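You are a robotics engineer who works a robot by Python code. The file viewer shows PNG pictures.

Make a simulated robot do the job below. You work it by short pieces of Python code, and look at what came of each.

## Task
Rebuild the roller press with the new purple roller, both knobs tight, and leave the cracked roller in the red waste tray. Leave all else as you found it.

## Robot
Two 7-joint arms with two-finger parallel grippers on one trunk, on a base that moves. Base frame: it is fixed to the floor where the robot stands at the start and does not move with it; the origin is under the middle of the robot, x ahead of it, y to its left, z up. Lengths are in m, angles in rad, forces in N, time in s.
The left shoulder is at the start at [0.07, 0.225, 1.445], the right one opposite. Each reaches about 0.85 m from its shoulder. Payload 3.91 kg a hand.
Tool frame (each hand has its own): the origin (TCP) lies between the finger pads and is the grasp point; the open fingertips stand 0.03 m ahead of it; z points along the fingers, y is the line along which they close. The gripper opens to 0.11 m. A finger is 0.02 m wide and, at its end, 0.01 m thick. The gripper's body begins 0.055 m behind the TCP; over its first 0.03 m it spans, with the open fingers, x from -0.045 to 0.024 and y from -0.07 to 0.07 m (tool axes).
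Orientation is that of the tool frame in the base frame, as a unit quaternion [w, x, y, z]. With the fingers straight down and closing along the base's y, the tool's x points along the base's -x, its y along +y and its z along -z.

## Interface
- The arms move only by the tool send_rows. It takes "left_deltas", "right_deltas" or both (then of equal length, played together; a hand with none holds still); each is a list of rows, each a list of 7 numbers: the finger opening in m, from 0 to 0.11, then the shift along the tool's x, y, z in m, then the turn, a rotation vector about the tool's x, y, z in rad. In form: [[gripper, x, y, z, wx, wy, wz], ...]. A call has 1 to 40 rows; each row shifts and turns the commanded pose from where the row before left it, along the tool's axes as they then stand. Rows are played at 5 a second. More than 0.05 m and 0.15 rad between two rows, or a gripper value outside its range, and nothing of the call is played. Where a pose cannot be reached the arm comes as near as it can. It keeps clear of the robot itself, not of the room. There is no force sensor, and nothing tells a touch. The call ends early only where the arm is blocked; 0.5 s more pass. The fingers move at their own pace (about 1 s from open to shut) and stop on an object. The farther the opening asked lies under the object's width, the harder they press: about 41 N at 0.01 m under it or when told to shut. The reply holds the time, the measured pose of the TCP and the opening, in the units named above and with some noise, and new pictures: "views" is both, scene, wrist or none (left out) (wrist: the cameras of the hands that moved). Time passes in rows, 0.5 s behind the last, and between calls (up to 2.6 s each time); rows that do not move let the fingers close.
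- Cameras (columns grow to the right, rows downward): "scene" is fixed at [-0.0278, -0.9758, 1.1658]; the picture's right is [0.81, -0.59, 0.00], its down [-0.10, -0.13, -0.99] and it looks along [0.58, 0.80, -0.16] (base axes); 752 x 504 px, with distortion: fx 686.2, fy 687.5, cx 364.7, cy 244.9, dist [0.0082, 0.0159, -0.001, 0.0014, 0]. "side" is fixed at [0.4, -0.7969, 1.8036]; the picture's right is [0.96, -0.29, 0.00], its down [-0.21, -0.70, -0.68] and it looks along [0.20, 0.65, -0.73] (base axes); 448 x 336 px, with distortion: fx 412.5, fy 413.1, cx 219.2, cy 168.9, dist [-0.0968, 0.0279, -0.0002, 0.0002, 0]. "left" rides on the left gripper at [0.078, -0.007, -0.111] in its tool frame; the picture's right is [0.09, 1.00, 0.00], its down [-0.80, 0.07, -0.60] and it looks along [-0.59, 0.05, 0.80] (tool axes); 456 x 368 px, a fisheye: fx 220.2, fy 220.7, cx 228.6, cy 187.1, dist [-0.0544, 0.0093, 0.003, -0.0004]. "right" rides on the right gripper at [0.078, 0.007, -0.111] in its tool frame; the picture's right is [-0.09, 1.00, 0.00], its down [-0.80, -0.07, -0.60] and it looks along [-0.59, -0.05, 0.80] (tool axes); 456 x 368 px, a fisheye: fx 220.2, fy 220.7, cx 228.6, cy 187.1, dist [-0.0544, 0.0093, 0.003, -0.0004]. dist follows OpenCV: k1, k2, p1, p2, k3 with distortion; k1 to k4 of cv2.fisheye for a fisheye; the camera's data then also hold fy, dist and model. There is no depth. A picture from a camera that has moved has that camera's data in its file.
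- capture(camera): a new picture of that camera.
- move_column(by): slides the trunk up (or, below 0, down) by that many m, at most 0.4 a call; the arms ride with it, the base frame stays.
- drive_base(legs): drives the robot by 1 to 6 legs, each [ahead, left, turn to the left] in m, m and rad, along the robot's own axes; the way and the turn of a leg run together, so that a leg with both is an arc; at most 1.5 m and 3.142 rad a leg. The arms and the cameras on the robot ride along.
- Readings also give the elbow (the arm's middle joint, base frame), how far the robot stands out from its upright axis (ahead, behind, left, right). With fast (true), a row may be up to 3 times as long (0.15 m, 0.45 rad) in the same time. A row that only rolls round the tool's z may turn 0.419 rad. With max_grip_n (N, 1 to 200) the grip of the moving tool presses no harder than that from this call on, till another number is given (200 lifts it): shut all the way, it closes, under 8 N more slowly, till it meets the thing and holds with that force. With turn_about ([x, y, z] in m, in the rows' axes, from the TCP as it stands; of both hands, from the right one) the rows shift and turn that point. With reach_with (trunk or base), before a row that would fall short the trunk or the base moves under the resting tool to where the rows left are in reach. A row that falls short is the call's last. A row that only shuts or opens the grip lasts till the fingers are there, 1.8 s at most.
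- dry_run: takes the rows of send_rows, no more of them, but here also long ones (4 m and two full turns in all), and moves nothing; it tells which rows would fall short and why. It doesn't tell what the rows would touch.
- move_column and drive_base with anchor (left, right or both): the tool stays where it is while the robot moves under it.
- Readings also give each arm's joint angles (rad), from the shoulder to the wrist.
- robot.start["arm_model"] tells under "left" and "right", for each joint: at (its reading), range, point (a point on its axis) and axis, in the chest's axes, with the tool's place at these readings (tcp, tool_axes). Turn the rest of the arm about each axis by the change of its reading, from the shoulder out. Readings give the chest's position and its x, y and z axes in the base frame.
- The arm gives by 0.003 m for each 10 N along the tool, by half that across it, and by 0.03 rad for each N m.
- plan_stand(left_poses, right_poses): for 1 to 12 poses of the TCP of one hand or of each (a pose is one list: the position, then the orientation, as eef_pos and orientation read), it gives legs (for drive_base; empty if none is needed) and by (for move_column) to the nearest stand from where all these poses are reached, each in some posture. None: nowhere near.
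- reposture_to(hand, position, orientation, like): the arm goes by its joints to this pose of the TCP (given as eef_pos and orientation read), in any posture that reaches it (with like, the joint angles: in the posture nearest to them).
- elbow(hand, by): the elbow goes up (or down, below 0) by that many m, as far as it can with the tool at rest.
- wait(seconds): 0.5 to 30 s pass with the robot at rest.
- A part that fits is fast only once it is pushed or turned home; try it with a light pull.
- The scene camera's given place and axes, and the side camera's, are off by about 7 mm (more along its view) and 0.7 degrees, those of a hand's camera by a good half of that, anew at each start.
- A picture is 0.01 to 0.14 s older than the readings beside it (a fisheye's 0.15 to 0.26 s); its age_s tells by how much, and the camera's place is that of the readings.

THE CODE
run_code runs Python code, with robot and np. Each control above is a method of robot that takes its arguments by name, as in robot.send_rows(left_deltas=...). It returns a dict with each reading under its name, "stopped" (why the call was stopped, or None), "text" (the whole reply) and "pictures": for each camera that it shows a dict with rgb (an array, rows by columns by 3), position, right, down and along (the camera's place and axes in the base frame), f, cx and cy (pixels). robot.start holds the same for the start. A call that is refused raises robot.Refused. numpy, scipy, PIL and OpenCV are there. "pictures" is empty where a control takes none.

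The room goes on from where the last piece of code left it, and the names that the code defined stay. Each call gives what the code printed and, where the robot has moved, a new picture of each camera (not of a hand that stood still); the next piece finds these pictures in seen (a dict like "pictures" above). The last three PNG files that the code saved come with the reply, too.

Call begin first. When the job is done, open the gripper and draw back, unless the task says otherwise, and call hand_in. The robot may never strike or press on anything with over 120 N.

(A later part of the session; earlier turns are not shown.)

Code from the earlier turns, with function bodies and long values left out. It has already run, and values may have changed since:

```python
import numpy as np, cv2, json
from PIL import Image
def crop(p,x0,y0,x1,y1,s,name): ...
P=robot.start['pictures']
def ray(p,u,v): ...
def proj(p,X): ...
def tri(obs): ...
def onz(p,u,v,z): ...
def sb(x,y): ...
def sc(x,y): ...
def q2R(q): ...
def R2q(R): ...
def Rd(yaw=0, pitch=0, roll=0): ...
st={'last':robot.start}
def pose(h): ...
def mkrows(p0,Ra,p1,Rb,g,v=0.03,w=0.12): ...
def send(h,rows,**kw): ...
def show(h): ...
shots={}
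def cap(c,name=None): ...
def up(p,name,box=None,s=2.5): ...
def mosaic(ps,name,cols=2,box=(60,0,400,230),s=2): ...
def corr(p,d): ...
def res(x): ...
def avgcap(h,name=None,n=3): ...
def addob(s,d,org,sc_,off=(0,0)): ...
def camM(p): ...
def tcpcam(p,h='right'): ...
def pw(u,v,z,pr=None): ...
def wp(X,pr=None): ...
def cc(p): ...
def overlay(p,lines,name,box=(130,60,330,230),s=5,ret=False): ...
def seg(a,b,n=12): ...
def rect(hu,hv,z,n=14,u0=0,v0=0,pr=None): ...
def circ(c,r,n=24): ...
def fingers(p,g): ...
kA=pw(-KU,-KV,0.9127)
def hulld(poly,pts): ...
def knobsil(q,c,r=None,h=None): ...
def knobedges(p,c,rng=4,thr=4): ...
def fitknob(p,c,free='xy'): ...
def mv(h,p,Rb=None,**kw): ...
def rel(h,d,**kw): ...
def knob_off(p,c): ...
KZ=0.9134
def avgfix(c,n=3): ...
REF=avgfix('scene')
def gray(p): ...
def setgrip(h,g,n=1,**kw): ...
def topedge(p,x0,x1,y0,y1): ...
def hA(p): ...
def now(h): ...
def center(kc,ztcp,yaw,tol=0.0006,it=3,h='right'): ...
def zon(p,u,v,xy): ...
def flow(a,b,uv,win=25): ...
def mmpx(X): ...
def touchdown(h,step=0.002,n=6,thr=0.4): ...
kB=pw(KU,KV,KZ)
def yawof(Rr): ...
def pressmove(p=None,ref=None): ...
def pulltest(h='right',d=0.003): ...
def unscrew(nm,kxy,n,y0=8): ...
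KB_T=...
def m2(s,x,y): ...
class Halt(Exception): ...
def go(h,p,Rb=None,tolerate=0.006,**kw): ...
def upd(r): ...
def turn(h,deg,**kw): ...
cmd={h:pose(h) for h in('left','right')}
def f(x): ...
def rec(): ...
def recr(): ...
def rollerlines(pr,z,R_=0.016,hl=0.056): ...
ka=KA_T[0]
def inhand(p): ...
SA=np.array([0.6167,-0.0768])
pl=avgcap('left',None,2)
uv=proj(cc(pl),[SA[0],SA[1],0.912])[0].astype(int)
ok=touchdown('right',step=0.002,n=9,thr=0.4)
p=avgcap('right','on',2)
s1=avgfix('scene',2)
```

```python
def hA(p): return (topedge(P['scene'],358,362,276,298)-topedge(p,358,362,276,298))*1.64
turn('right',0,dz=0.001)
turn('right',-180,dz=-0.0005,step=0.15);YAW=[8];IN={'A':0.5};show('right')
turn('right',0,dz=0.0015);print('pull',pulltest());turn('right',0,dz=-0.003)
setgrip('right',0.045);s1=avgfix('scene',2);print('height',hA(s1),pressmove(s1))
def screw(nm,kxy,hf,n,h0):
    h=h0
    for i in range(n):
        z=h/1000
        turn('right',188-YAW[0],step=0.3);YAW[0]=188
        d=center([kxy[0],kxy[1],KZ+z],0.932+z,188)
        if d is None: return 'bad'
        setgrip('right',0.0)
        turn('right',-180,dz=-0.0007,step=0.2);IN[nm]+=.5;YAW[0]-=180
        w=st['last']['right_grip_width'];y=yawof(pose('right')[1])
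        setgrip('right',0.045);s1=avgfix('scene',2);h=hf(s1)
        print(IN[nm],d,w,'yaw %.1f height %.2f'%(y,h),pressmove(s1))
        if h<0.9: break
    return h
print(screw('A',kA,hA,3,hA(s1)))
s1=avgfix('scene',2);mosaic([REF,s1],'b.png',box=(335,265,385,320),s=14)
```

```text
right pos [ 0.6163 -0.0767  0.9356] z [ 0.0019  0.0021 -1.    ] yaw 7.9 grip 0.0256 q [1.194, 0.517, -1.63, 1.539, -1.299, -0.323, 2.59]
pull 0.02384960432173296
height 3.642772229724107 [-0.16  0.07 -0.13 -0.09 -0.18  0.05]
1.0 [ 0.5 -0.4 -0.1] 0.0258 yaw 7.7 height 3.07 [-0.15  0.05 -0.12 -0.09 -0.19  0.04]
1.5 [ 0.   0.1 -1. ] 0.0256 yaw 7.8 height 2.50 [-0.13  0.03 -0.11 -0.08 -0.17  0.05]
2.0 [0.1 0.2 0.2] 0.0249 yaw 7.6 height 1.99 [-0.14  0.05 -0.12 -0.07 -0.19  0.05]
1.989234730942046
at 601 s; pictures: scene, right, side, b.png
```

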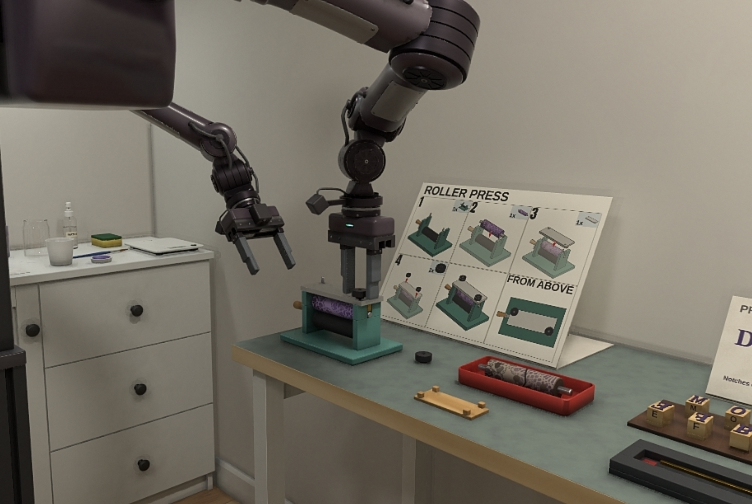

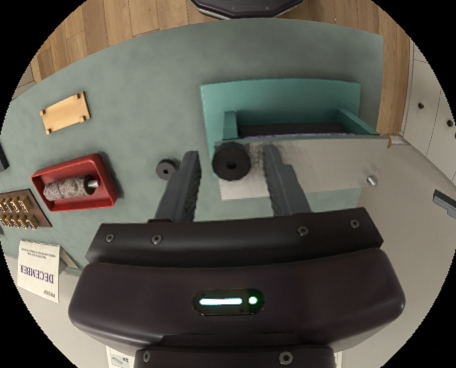

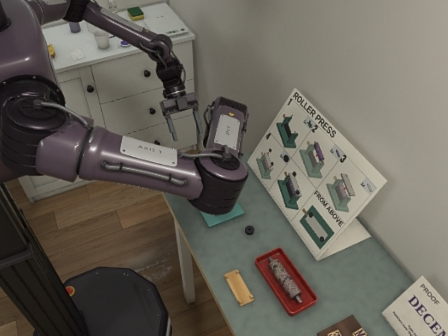

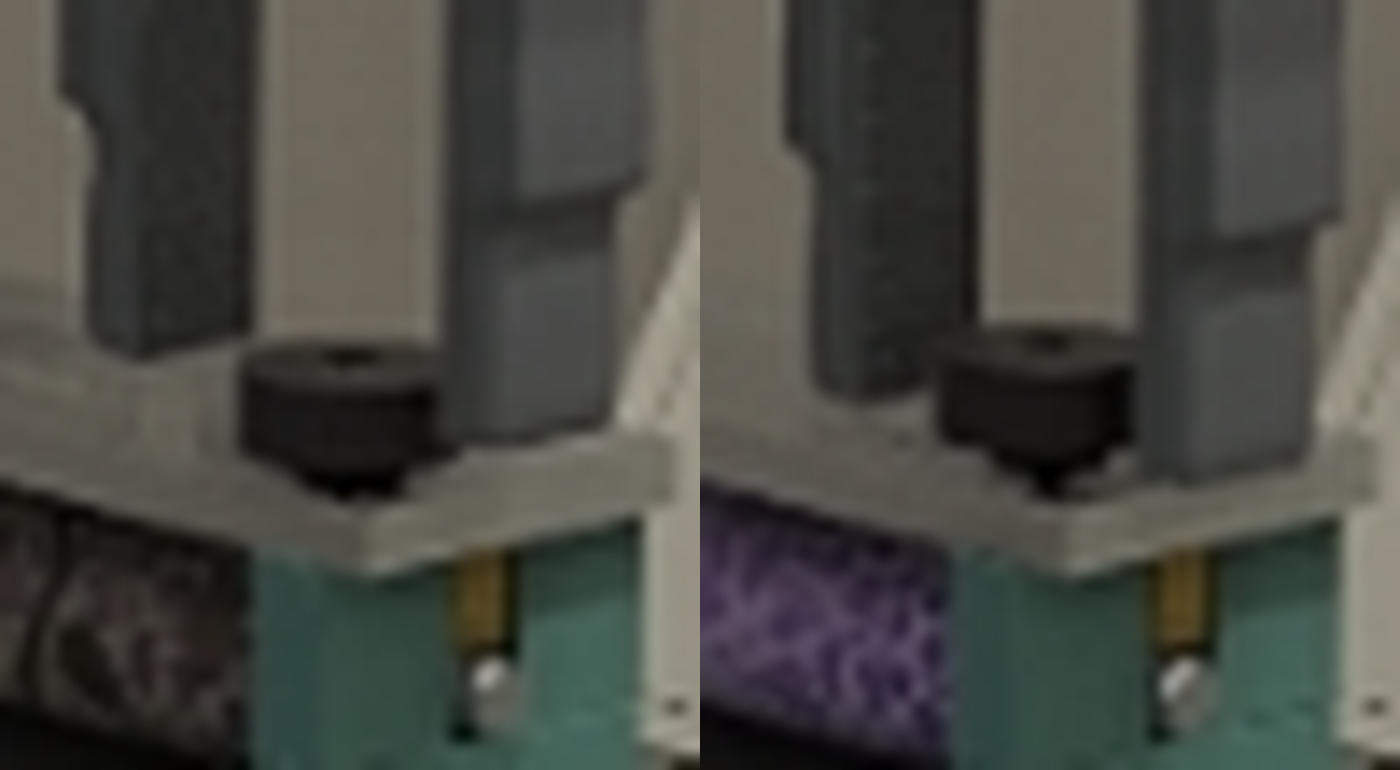

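```python
hA_=screw('A',kA,hA,3,2.0)
cmd['right']=pose('right');rel('right',[0,0,0.04],v=0.01,quiet=True)
kb=KB_T[0]
mv('right',[kb[0],kb[1],0.972],Rd(98.15),v=0.02)
mv('right',[kb[0],kb[1],0.87],Rd(98.15),v=0.02,quiet=True)
mv('right',[kb[0],kb[1],0.852],Rd(98.15),v=0.01)
print(center(kb,0.852,98.15))
p=avgcap('right','pk',1);up(p,'a.png',(160,90,310,220),5)
```

```text
2.5 [-0.2 -0.5 -0.1] 0.025 yaw 7.7 height 1.56 [-0.15  0.05 -0.1  -0.07 -0.18  0.04]
3.0 [0.8 0.3 0.1] 0.025 yaw 7.6 height 1.25 [-0.12  0.08 -0.09 -0.08 -0.17  0.04]
3.5 [ 0.4  0.4 -0.1] 0.025 yaw 7.3 height 0.64 [-0.13  0.08 -0.07 -0.06 -0.17  0.05]
right pos [ 0.6913 -0.1541  0.9701] z [-0.0022  0.0098 -0.9999] yaw 98.6 grip 0.0449 q [1.525, 0.609, -1.986, 1.464, -1.119, 0.014, 0.881]
  err mm [ 1.5078  1.2461 -1.9   ] deg [0.5601 0.1211 0.4485]
right pos [ 0.69   -0.1542  0.8509] z [-0.0021  0.0098 -1.    ] yaw 98.5 grip 0.0449 q [1.3, 0.457, -2.068, 1.164, -0.902, 0.007, 0.789]
  err mm [ 0.2078  1.1461 -1.1   ] deg [0.5597 0.1211 0.3617]
[ 0.2 -1.   0.1]
at 644 s; pictures: scene, right, side, a.png
```

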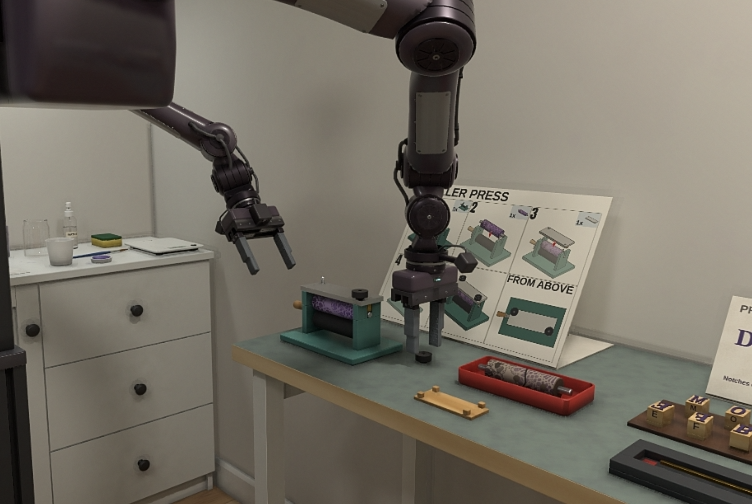

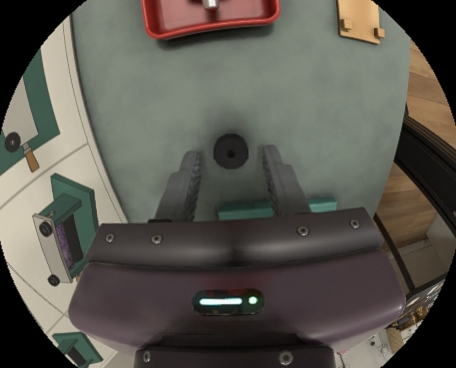

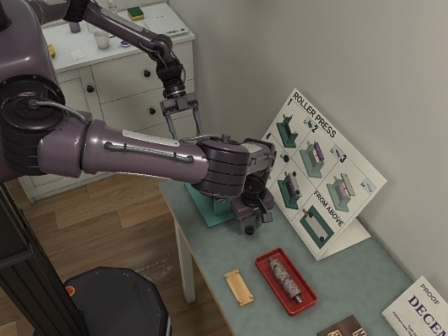

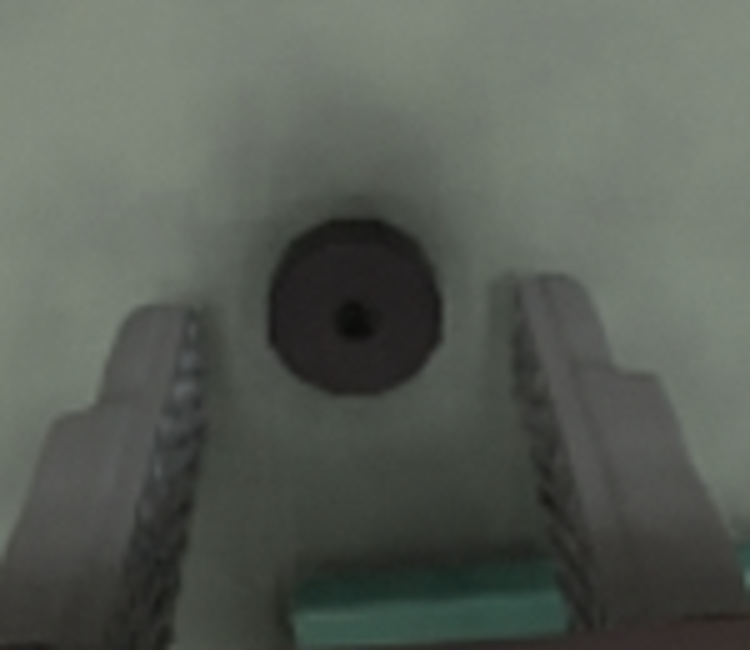

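```python
rel('right',[0,0,-0.0185],v=0.006,quiet=True)
print(center(kb,0.8337,98.15,tol=0.0005))
setgrip('right',0.034);setgrip('right',0.0,max_grip_n=45);show('right')
cmd['right']=pose('right');rel('right',[0,0,0.02],v=0.007,quiet=True)
p=avgcap('right','ih',2);print(inhand(p))
cmd['left']=pose('left');mv('left',pw(0.0,0.235,0.93),Rd(-82,40),v=0.02)
mv('right',[kb[0],kb[1],0.975],Rd(98.15),v=0.02,quiet=True)
SB=np.array([0.6315,0.0580])
mv('right',[SB[0],SB[1],0.9737],Rd(188.15),v=0.02)
cmd['right']=now('right')[1:]
p0=avgcap('right','ovB0',2)
mv('right',[SB[0],SB[1],0.9485],Rd(188.15),v=0.006)
p=avgcap('right','ovB',2);print(tcpcam(p)[0])
s1=avgfix('scene',2);pl=avgcap('left',None,2)
Image.fromarray(np.hstack([overlay(q,[rect(.0257,.077,.8987),rect(.0583,.093,.813,30),circ([SB[0],SB[1],0.8987],.003,8)],None,box=(180,60,310,200),s=5,ret=True) for q in(p0,p)])).save('a.png')
up(s1,'b.png',(298,250,348,305),14)
uv=proj(cc(pl),[SB[0],SB[1],0.912])[0].astype(int);up(pl,'c.png',(uv[0]-35,uv[1]-22,uv[0]+25,uv[1]+25),14)
```

```text
[ 0.1 -0.  -0.8]
right pos [ 0.6876 -0.1562  0.8337] z [-0.0013 -0.0015 -1.    ] yaw 98.2 grip 0.0262 q [1.26, 0.435, -2.07, 1.117, -0.885, -0.002, 0.782]
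(array([0.0002, 0.0006, 0.019 ]), (65, 0.3, -0.17))
left pos [0.5903 0.2233 0.9296] z [ 0.0952 -0.6342 -0.7673] yaw -81.7 grip 0.0751 q [1.122, 0.93, -1.688, 1.431, -0.744, 0.431, 0.478]
  err mm [-1.0852 -0.0266 -0.4   ] deg [ 0.1343 -0.1477  0.3419]
right pos [0.6321 0.0579 0.9754] z [-0.0023  0.0039 -1.    ] yaw -172.2 grip 0.026 q [1.639, -0.023, -2.169, 1.292, -0.998, 0.22, -0.176]
  err mm [ 0.6 -0.1  1.7] deg [ 0.2204  0.1305 -0.3542]
right pos [0.6306 0.057  0.9467] z [-0.0024  0.0058 -1.    ] yaw -171.9 grip 0.026 q [1.58, -0.045, -2.199, 1.239, -0.965, 0.199, -0.201]
  err mm [-0.9 -1.  -1.8] deg [ 0.3349  0.1388 -0.0033]
[0.6322 0.0572 0.9469]
at 663 s; pictures: scene, right, left, side, a.png, b.png, c.png
```

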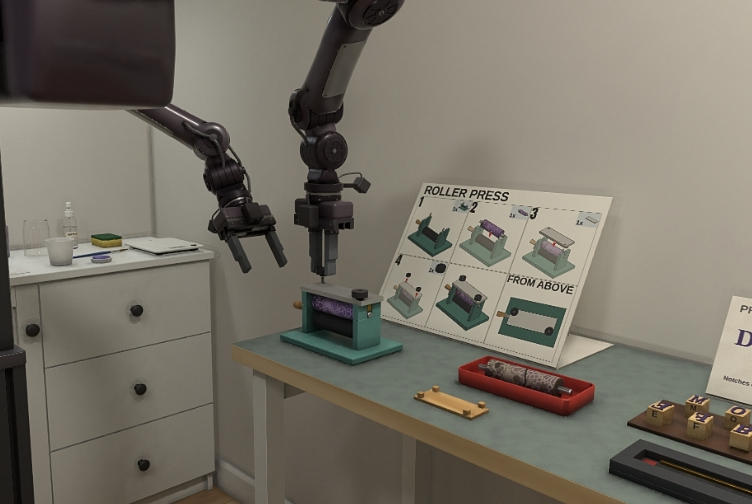

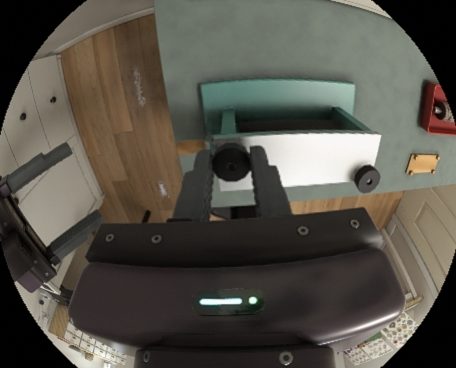

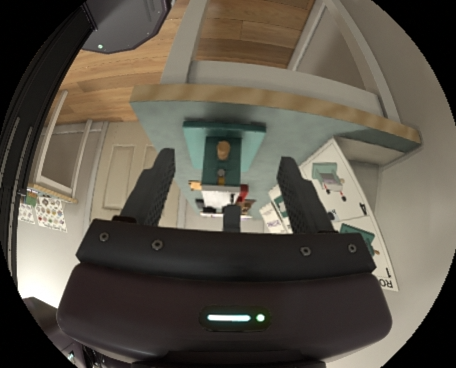

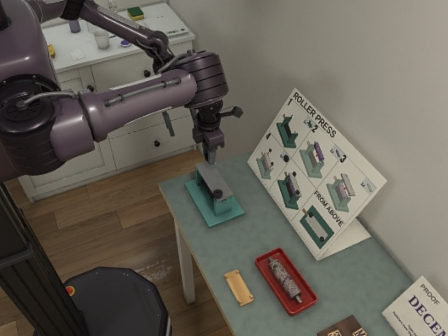

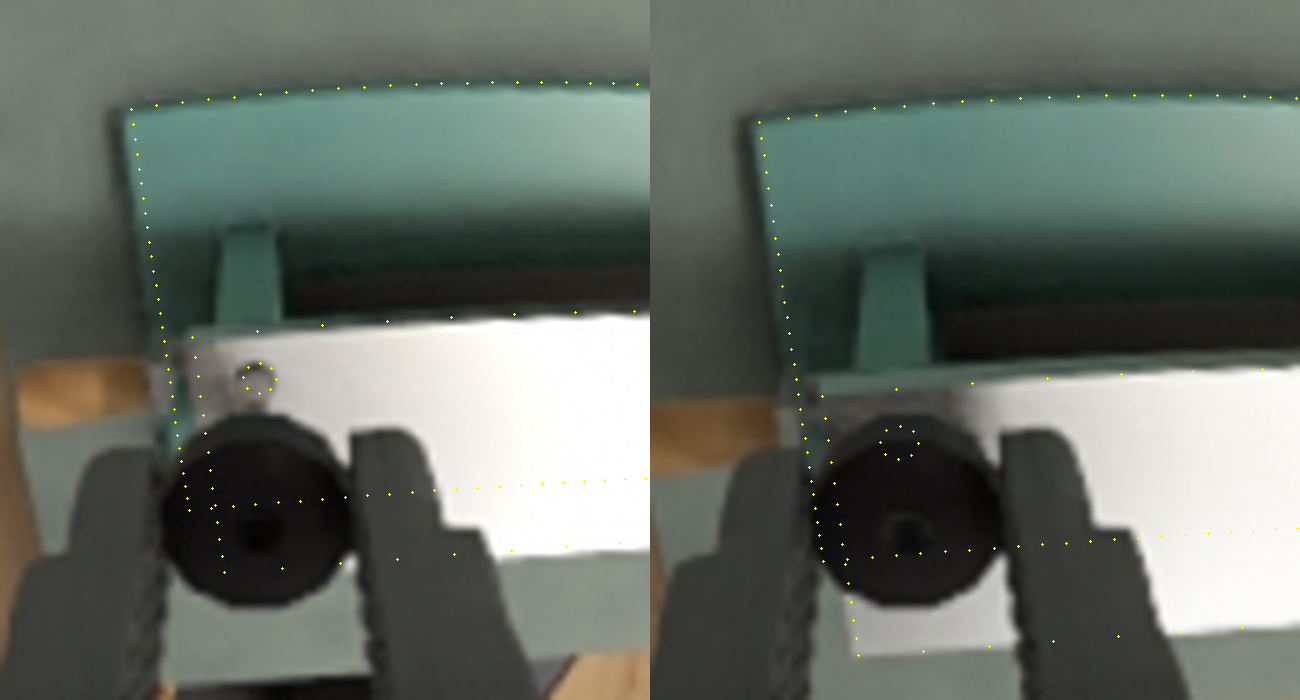

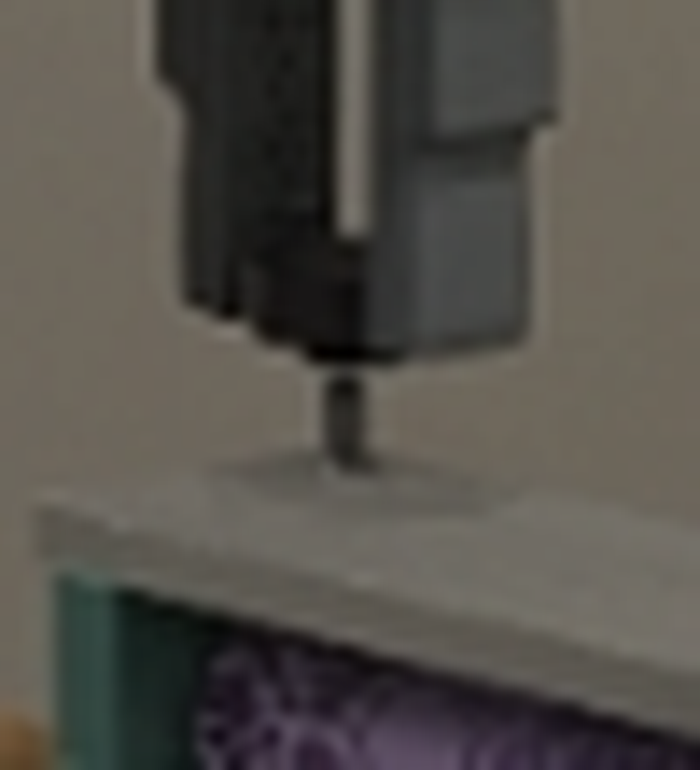

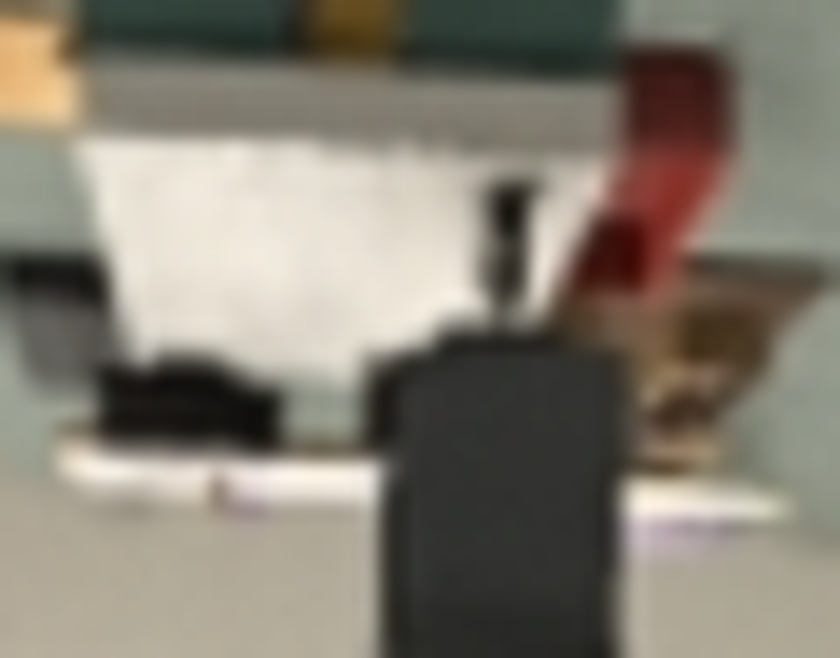

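```python
d=pw(0,0.0013,0)-pw(0,0,0)
rel('right',d,v=0.003,tolerate=0.01)
s1=avgfix('scene',2)
ok=touchdown('right',step=0.002,n=8,thr=0.4);print(ok,pressmove())
p=avgcap('right','on',2);print(tcpcam(p)[0],inhand(p))
s2=avgfix('scene',2);mosaic([s1,s2],'b.png',box=(298,250,348,305),s=14)
```

```text
right pos [0.6307 0.0577 0.9468] z [-0.0024  0.0058 -1.    ] yaw -172.0 grip 0.026 q [1.58, -0.047, -2.199, 1.237, -0.967, 0.201, -0.199]
  err mm [-0.6157 -1.5869 -1.7   ] deg [ 0.3346  0.1387 -0.1257]
  sank 1.94 side -0.01 [0.6302 0.0583 0.9451]
  sank 2.08 side 0.02 [0.6297 0.0592 0.9431]
  sank 2.57 side 0.17 [0.6326 0.0583 0.9408]
  sank 2.03 side -0.41 [0.6312 0.0579 0.9391]
  sank 1.86 side -0.08 [0.631  0.0584 0.9362]
  sank 0.02 side -0.02 [0.631  0.0584 0.9362]
True [ 0.24 -0.5  -0.19 -0.05 -0.19  0.09]
[0.6321 0.0589 0.9364] (array([0.0006, 0.0004, 0.019 ]), (60, 0.3, -0.24))
at 672 s; pictures: scene, right, side, b.png
```

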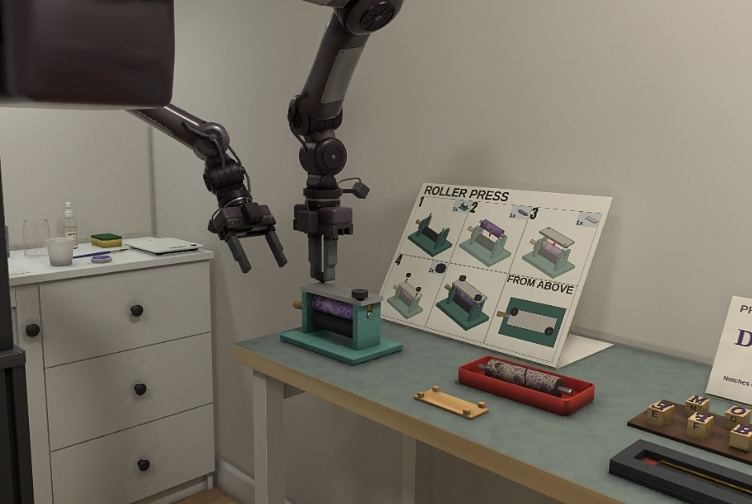

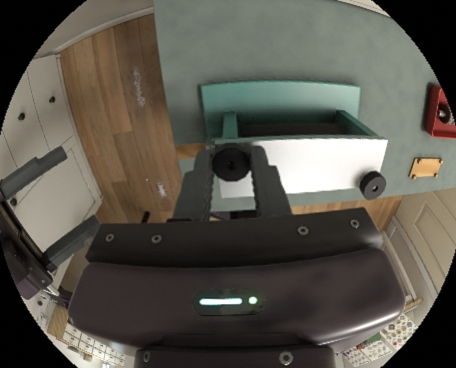

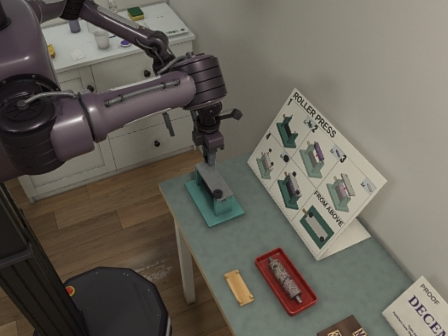

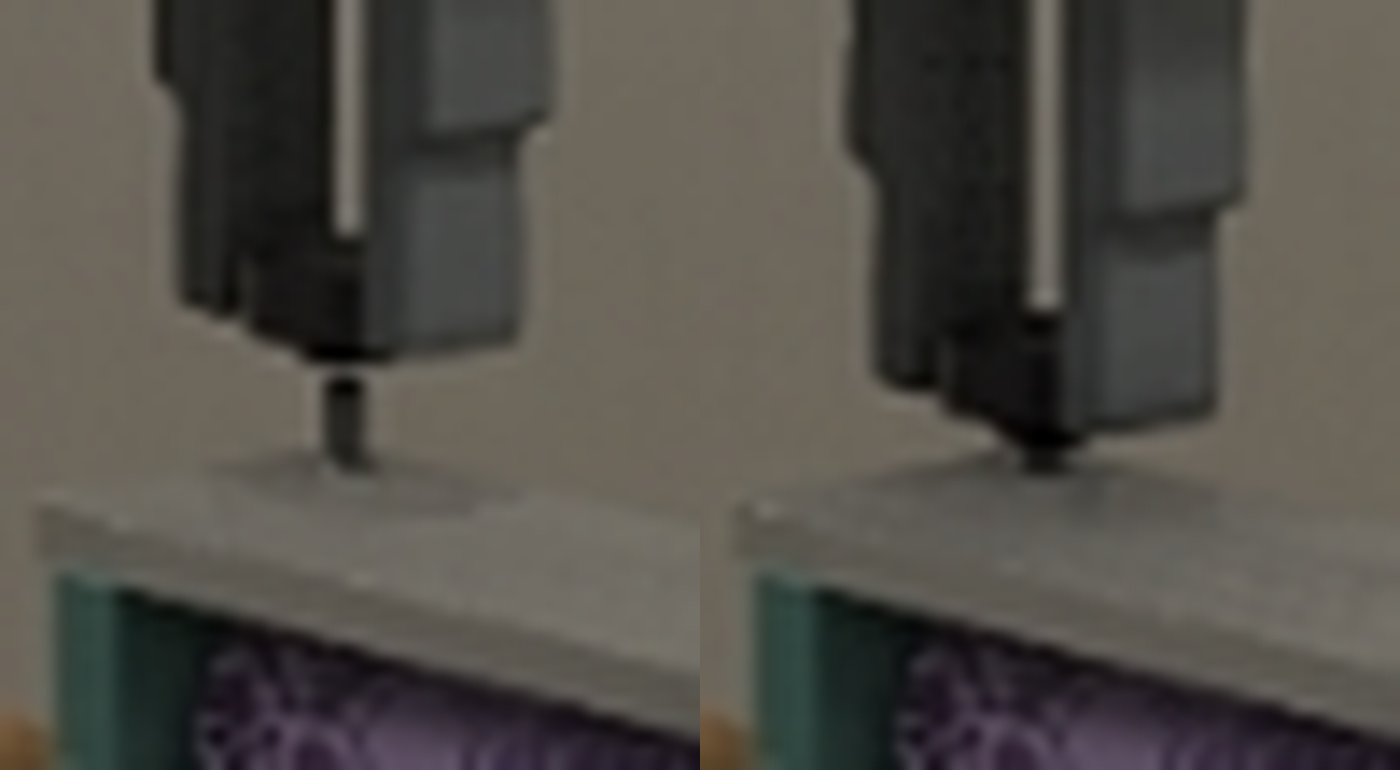

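```python
def hB(p): return (topedge(REF,321,325,264,285)-topedge(p,321,325,264,285))*1.8
turn('right',-180,dz=-0.0005,step=0.15);YAW=[8];IN['B']=0.5;show('right')
turn('right',0,dz=0.0015);u=pulltest();print('pull',u);turn('right',0,dz=-0.003)
if u<1:
    setgrip('right',0.045);s1=avgfix('scene',2);print('height',hB(s1),pressmove(s1))
    hB_=screw('B',kB,hB,6,hB(s1))
s1=avgfix('scene',2);mosaic([REF,s1],'b.png',box=(298,250,348,305),s=14)
```

```text
right pos [0.631  0.0585 0.9357] z [ 0.  0. -1.] yaw 8.3 grip 0.026 q [1.18, 0.058, -1.55, 1.059, -1.367, -0.34, 2.557]
pull 0.06890650768643465
height 3.6082816261248922 [ 0.13 -0.46 -0.18 -0.04 -0.16  0.08]
1.0 [ 0.2  0.3 -0.7] 0.0261 yaw 7.9 height 3.12 [ 0.14 -0.48 -0.18 -0.04 -0.16  0.09]
1.5 [-0.5  0.1  0.2] 0.0262 yaw 7.6 height 2.93 [ 0.14 -0.48 -0.17 -0.04 -0.16  0.08]
2.0 [-0.2  0.1 -0.2] 0.0257 yaw 7.9 height 2.37 [ 0.16 -0.49 -0.17 -0.03 -0.15  0.09]
2.5 [0.1 0.3 0. ] 0.0258 yaw 7.7 height 1.75 [ 0.14 -0.5  -0.19 -0.03 -0.19  0.07]
3.0 [ 0.5  0.3 -0. ] 0.0256 yaw 7.8 height 1.33 [ 0.18 -0.51 -0.15 -0.03 -0.18  0.07]
3.5 [ 0.2  0.2 -0.8] 0.0251 yaw 7.7 height 0.84 [ 0.19 -0.51 -0.18 -0.02 -0.15  0.08]
at 739 s; pictures: scene, right, side, b.png
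```

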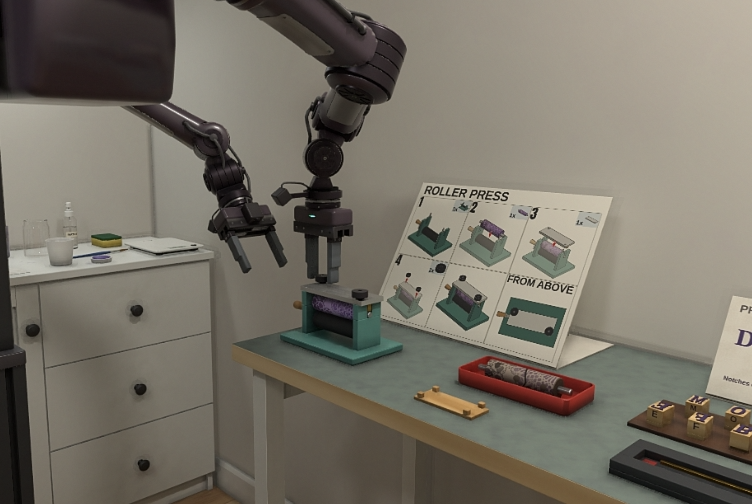

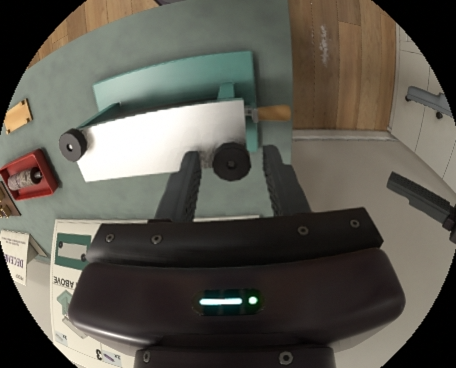

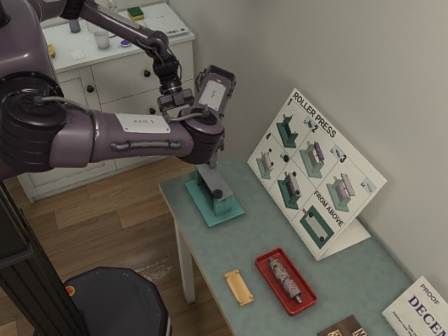

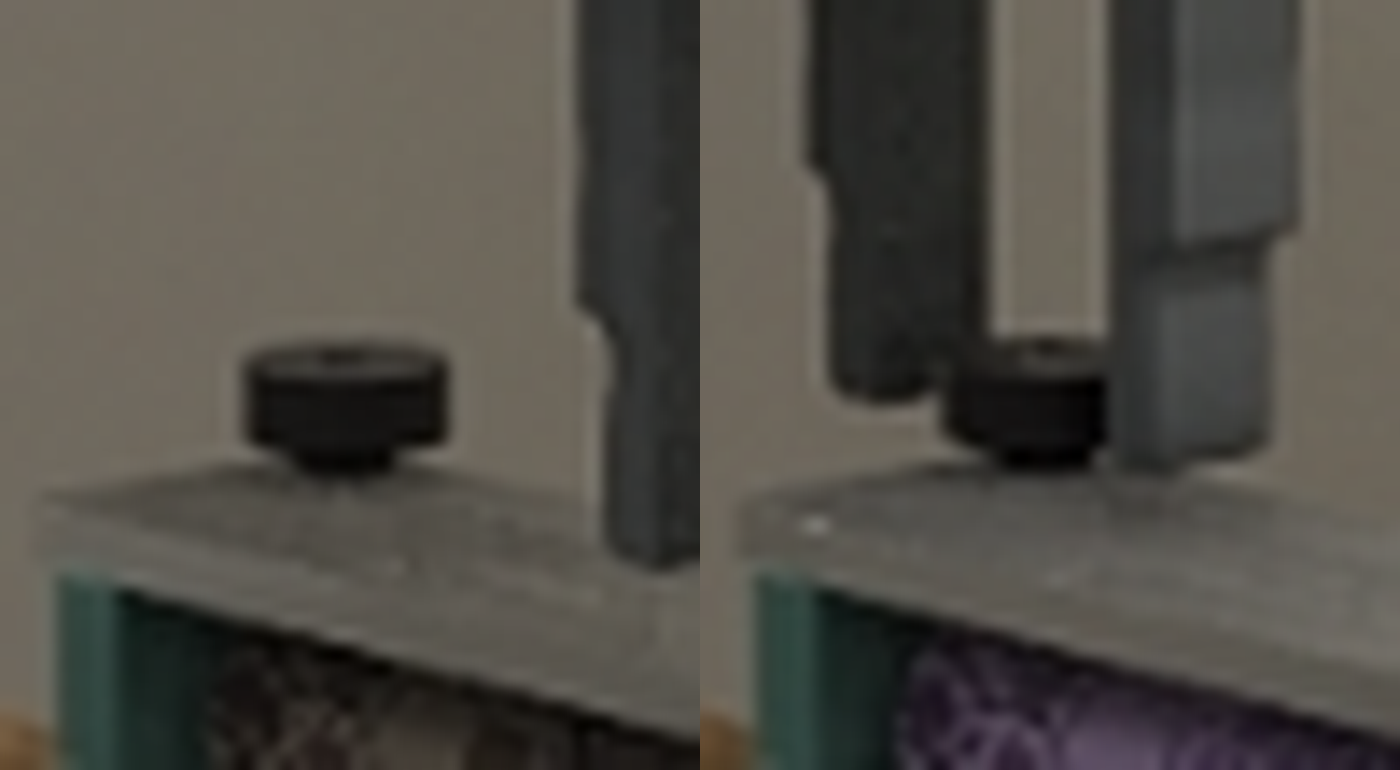

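```python
def phase(p,c):
    # corner angle (mod 30 deg) of the knob, in the tool's frame, from the far rim of its top
    q=cc(p);k=fitknob(p,c)[0];pts=knobedges(p,k,2.5,3);t,Rr=tcpcam(p)
    X=np.array([Rr.inv().apply(onz(q,u,v,k[2])-k) for u,v in pts]);th=np.arctan2(X[:,1],-X[:,0]);r=np.hypot(X[:,0],X[:,1])
    m=(abs(th)<1.0);th,r=th[m],r[m]
    A=np.c_[np.ones_like(th),np.cos(th),np.sin(th),np.cos(12*th),np.sin(12*th)];x=np.linalg.lstsq(A,r,rcond=None)[0]
    return round(float(np.degrees(np.arctan2(x[4],x[3]))/12%30),1),round(float(np.hypot(x[3],x[4])*1000),2)
def tighten(kxy,steps,lagmax=1.3):
    p,t,R1=now('right');y0=yawof(R1);tot=0;w0=st['last']['right_grip_width'];pm0=pressmove();ims=[p]
    print('start',w0,phase(p,[kxy[0],kxy[1],KZ]))
    for d in steps:
        turn('right',-d,dz=-d/360*0.001,step=0.09);tot+=d;YAW[0]-=d;p,t,R1=now('right');ims.append(p)
        lag=tot+((yawof(R1)-y0+180)%360-180) if tot<170 else (tot+yawof(R1)-y0+180)%360-180
        w=st['last']['right_grip_width'];pm=pressmove()-pm0
        print(tot,'lag %.2f'%lag,w,phase(p,[kxy[0],kxy[1],KZ]),pm,t)
        if lag>lagmax or abs(pm[2:]).max()>0.6 or w-w0>0.0006: print('resist');break
    return ims
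turn('right',188-YAW[0],step=0.3);YAW[0]=188
print(center([kB[0],kB[1],KZ+.0005],0.9325,188))
setgrip('right',0.0)
ims=tighten(kB,[15]*12)
mosaic(ims[:1]+ims[-3:],'a.png',box=(190,125,270,200),s=7)
```

```text
[0.5 0.2 0.1]
start 0.0251 (18.0, 0.07)
15 lag 0.24 0.0251 (17.8, 0.09) [-0.02  0.03  0.03  0.01  0.    0.01] [0.6317 0.0586 0.9324]
30 lag -0.06 0.025 (18.2, 0.09) [-0.04  0.01  0.03  0.   -0.04  0.03] [0.631  0.0585 0.9327]
45 lag 0.02 0.025 (20.7, 0.09) [-0.06  0.02  0.01  0.   -0.02  0.01] [0.6314 0.0581 0.9323]
60 lag 0.12 0.025 (18.8, 0.08) [-0.03  0.01  0.05  0.01 -0.03  0.03] [0.6314 0.0581 0.9323]
75 lag -0.13 0.025 (17.5, 0.11) [-0.03  0.03  0.    0.01 -0.03  0.  ] [0.631  0.0576 0.933 ]
90 lag -0.20 0.025 (21.0, 0.12) [-0.07 -0.01  0.01  0.01 -0.03  0.03] [0.6311 0.0578 0.9324]
105 lag 0.23 0.025 (19.2, 0.11) [-0.04  0.01  0.03  0.01 -0.02  0.02] [0.631  0.058  0.9323]
120 lag 0.23 0.025 (20.2, 0.11) [-0.06  0.04  0.01 -0.01 -0.01  0.  ] [0.6308 0.058  0.9321]
135 lag -0.10 0.025 (22.0, 0.09) [-0.05  0.02  0.01  0.01 -0.02  0.02] [0.6316 0.058  0.9323]
150 lag 0.17 0.025 (21.4, 0.09) [-0.08 -0.01  0.02  0.   -0.01  0.03] [0.6307 0.058  0.9321]
165 lag -0.04 0.025 (20.9, 0.11) [-0.1   0.02  0.02  0.   -0.01  0.01] [0.6308 0.0581 0.9321]
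180 lag 0.20 0.025 (21.9, 0.1) [-0.11 -0.01  0.    0.01 -0.01 -0.01] [0.6307 0.0585 0.9319]
at 763 s; pictures: scene, right, side, a.png
```

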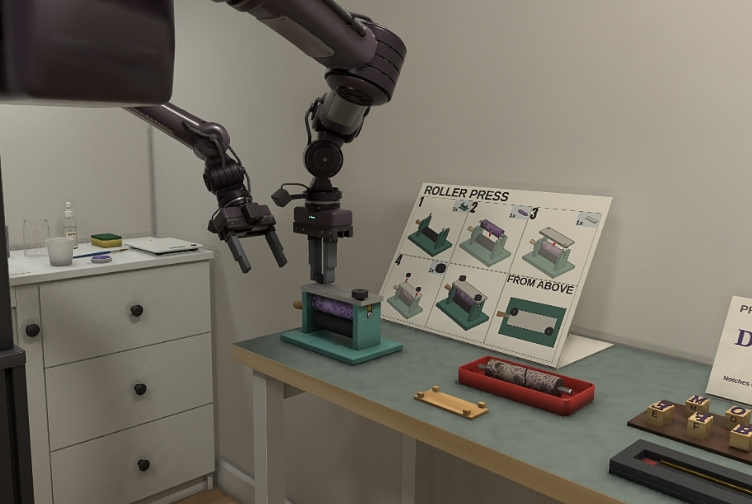

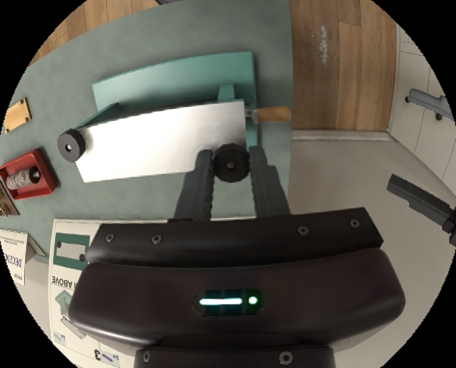

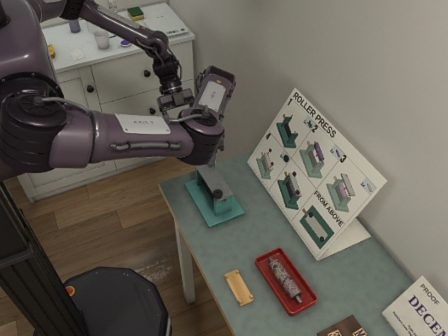

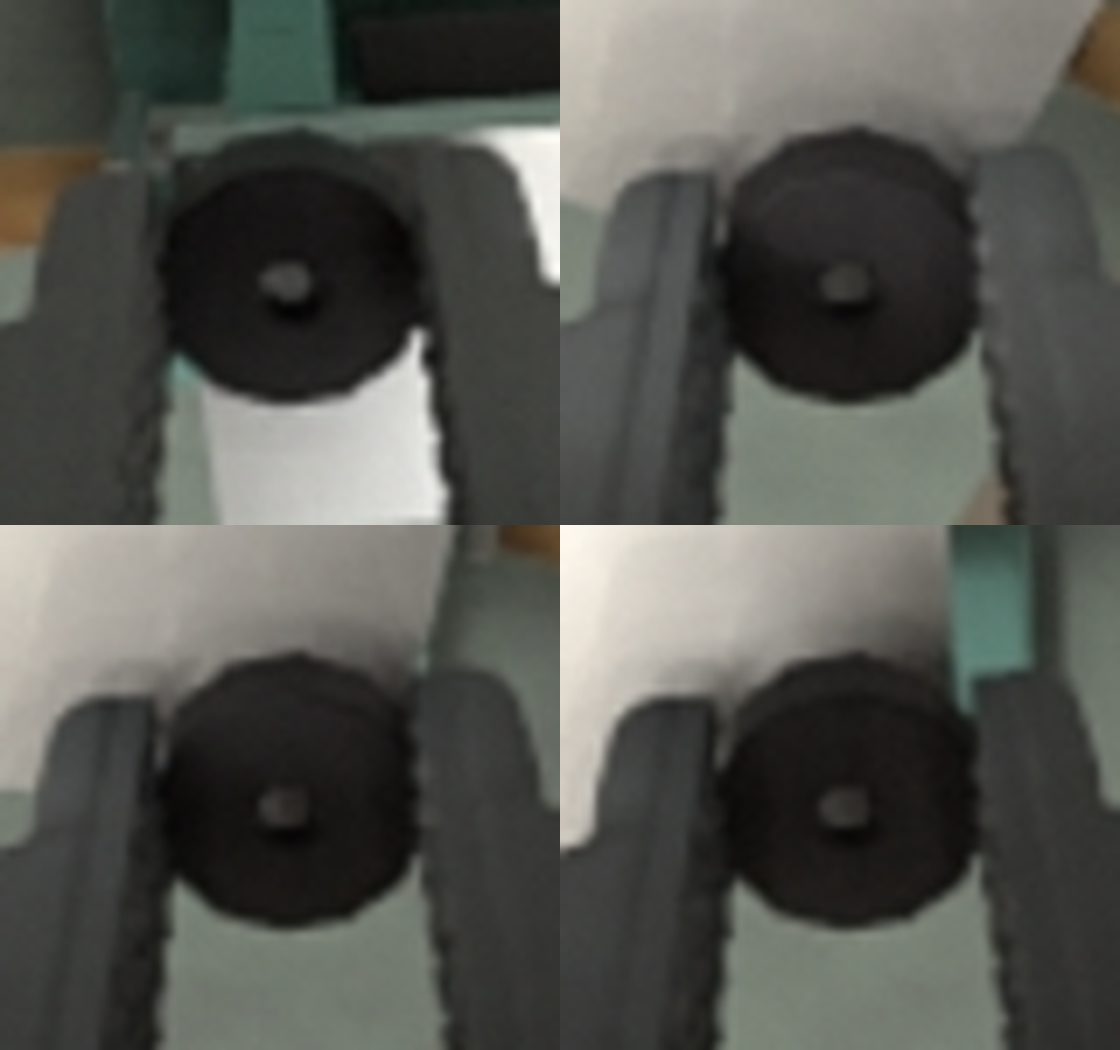

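```python
IN['B']+=0.5
setgrip('right',0.045);s1=avgfix('scene',2);print('height',hB(s1))
turn('right',188-YAW[0],step=0.3);YAW[0]=188
print(center([kB[0],kB[1],KZ],0.932,188))
setgrip('right',0.0)
ims=tighten(kB,[10]*12)
mosaic(ims[:1]+ims[-3:],'a.png',box=(190,125,270,200),s=7)
```

```text
height 0.3037962243041079
[-0.1  0.3 -0.1]
start 0.025 (19.4, 0.06)
10 lag 0.08 0.025 (19.2, 0.08) [-0.01 -0.02  0.04  0.02  0.    0.  ] [0.6314 0.0592 0.9333]
20 lag 0.04 0.025 (19.7, 0.09) [-0.05 -0.01  0.03  0.02  0.03 -0.01] [0.6313 0.0594 0.9327]
30 lag 0.04 0.025 (18.8, 0.1) [-0.04  0.02  0.02  0.02  0.03 -0.03] [0.6317 0.0596 0.9329]
40 lag 0.04 0.025 (19.2, 0.09) [-0.06  0.01  0.02  0.04  0.05 -0.03] [0.6315 0.0586 0.9329]
50 lag 0.20 0.025 (19.5, 0.1) [-0.05  0.01 -0.03  0.03  0.02 -0.02] [0.6319 0.0588 0.9331]
60 lag 0.02 0.025 (19.2, 0.09) [-0.05  0.01  0.04  0.02  0.02 -0.02] [0.6315 0.0581 0.9325]
70 lag 0.35 0.025 (18.4, 0.11) [-0.07 -0.01  0.01  0.04  0.01 -0.01] [0.6317 0.0579 0.9326]
80 lag 0.05 0.025 (18.3, 0.08) [-0.08 -0.01  0.04  0.01  0.03  0.  ] [0.6318 0.0585 0.9321]
90 lag 0.08 0.025 (20.9, 0.08) [-0.07  0.01  0.02  0.02  0.03  0.  ] [0.6316 0.0574 0.9327]
100 lag 0.08 0.025 (20.7, 0.09) [-0.07 -0.02  0.02  0.03  0.05 -0.01] [0.6309 0.0576 0.9323]
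110 lag 0.21 0.025 (21.0, 0.06) [-0.05  0.02  0.02  0.02  0.03 -0.01] [0.6306 0.0575 0.9322]
120 lag 0.13 0.025 (21.1, 0.06) [-0.05 -0.01  0.06  0.03  0.05  0.  ] [0.631  0.0584 0.9329]
at 784 s; pictures: scene, right, side, a.png
```

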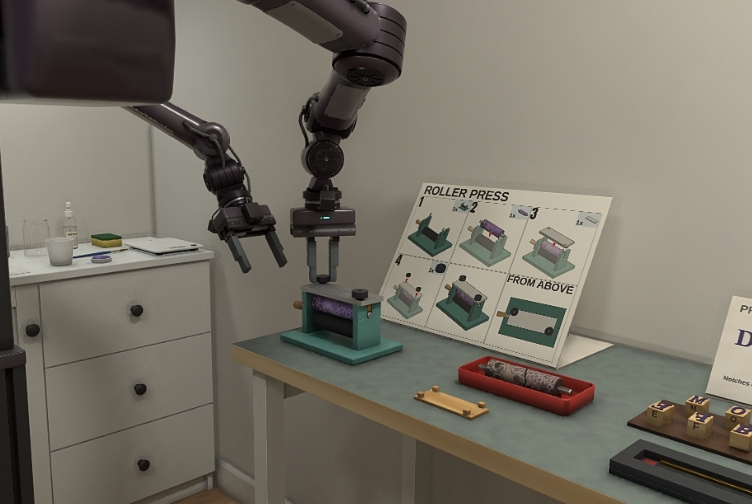

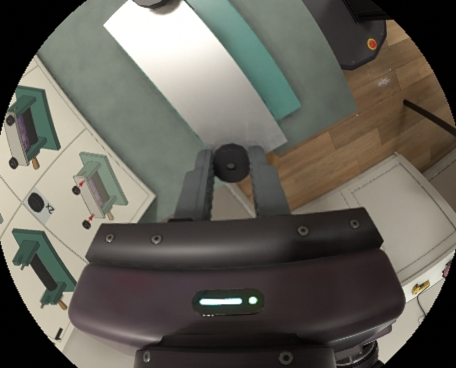

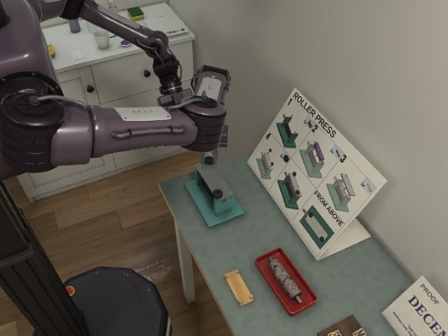

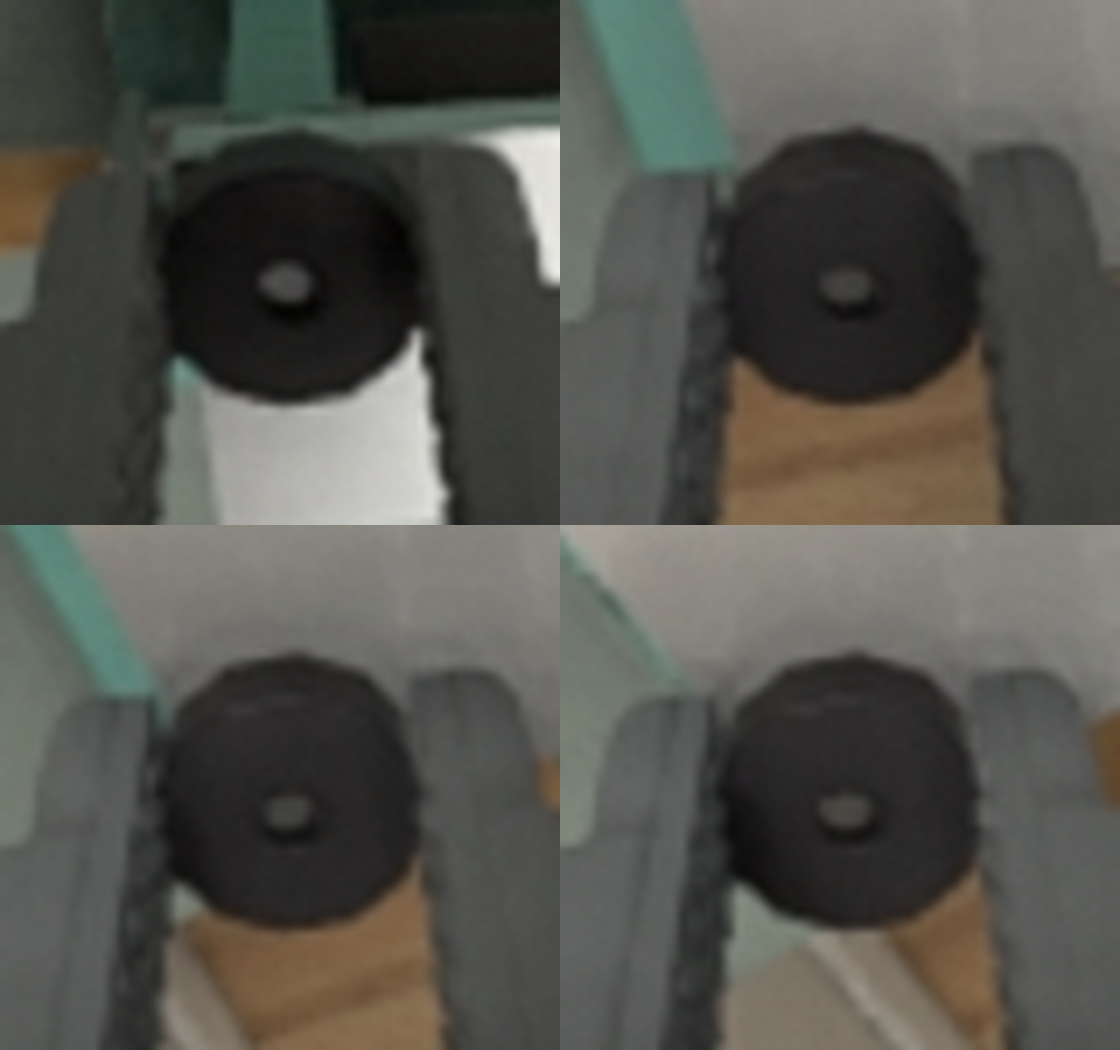

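```python
ims=tighten(kB,[6]*10)
mosaic(ims[:1]+ims[-3:],'a.png',box=(190,125,270,200),s=7)
print(YAW)
```

```text
start 0.025 (20.5, 0.06)
6 lag -0.05 0.025 (24.0, 0.09) [ 0.   -0.02 -0.01 -0.01 -0.02  0.  ] [0.6303 0.058  0.9318]
12 lag 0.41 0.025 (23.4, 0.09) [ 0.   -0.02  0.01 -0.01 -0.06  0.03] [0.6303 0.058  0.9328]
18 lag 0.33 0.025 (24.0, 0.08) [ 0.01 -0.06  0.    0.   -0.02  0.02] [0.6301 0.0584 0.932 ]
24 lag 0.17 0.025 (22.8, 0.09) [-0.05 -0.03  0.01 -0.01  0.01 -0.02] [0.6303 0.0578 0.9329]
30 lag 0.03 0.025 (23.7, 0.08) [-0.01 -0.06  0.   -0.01 -0.03 -0.01] [0.6299 0.0582 0.9324]
36 lag 0.25 0.025 (24.2, 0.09) [-0.02 -0.05 -0.03 -0.01  0.    0.01] [0.6308 0.0583 0.9325]
42 lag 0.44 0.025 (25.1, 0.09) [-0.02 -0.04 -0.07 -0.01  0.05 -0.01] [0.6302 0.0583 0.9317]
48 lag 0.24 0.025 (25.7, 0.09) [-0.03 -0.03 -0.01  0.   -0.03  0.01] [0.6301 0.0583 0.932 ]
54 lag 0.45 0.025 (24.2, 0.1) [-0.04 -0.04 -0.04  0.    0.    0.01] [0.6308 0.0587 0.9327]
60 lag 0.56 0.0249 (23.0, 0.07) [-0.04 -0.03 -0.03  0.   -0.02  0.02] [0.6301 0.0587 0.9326]
[8]
at 797 s; pictures: scene, right, side, a.png
```

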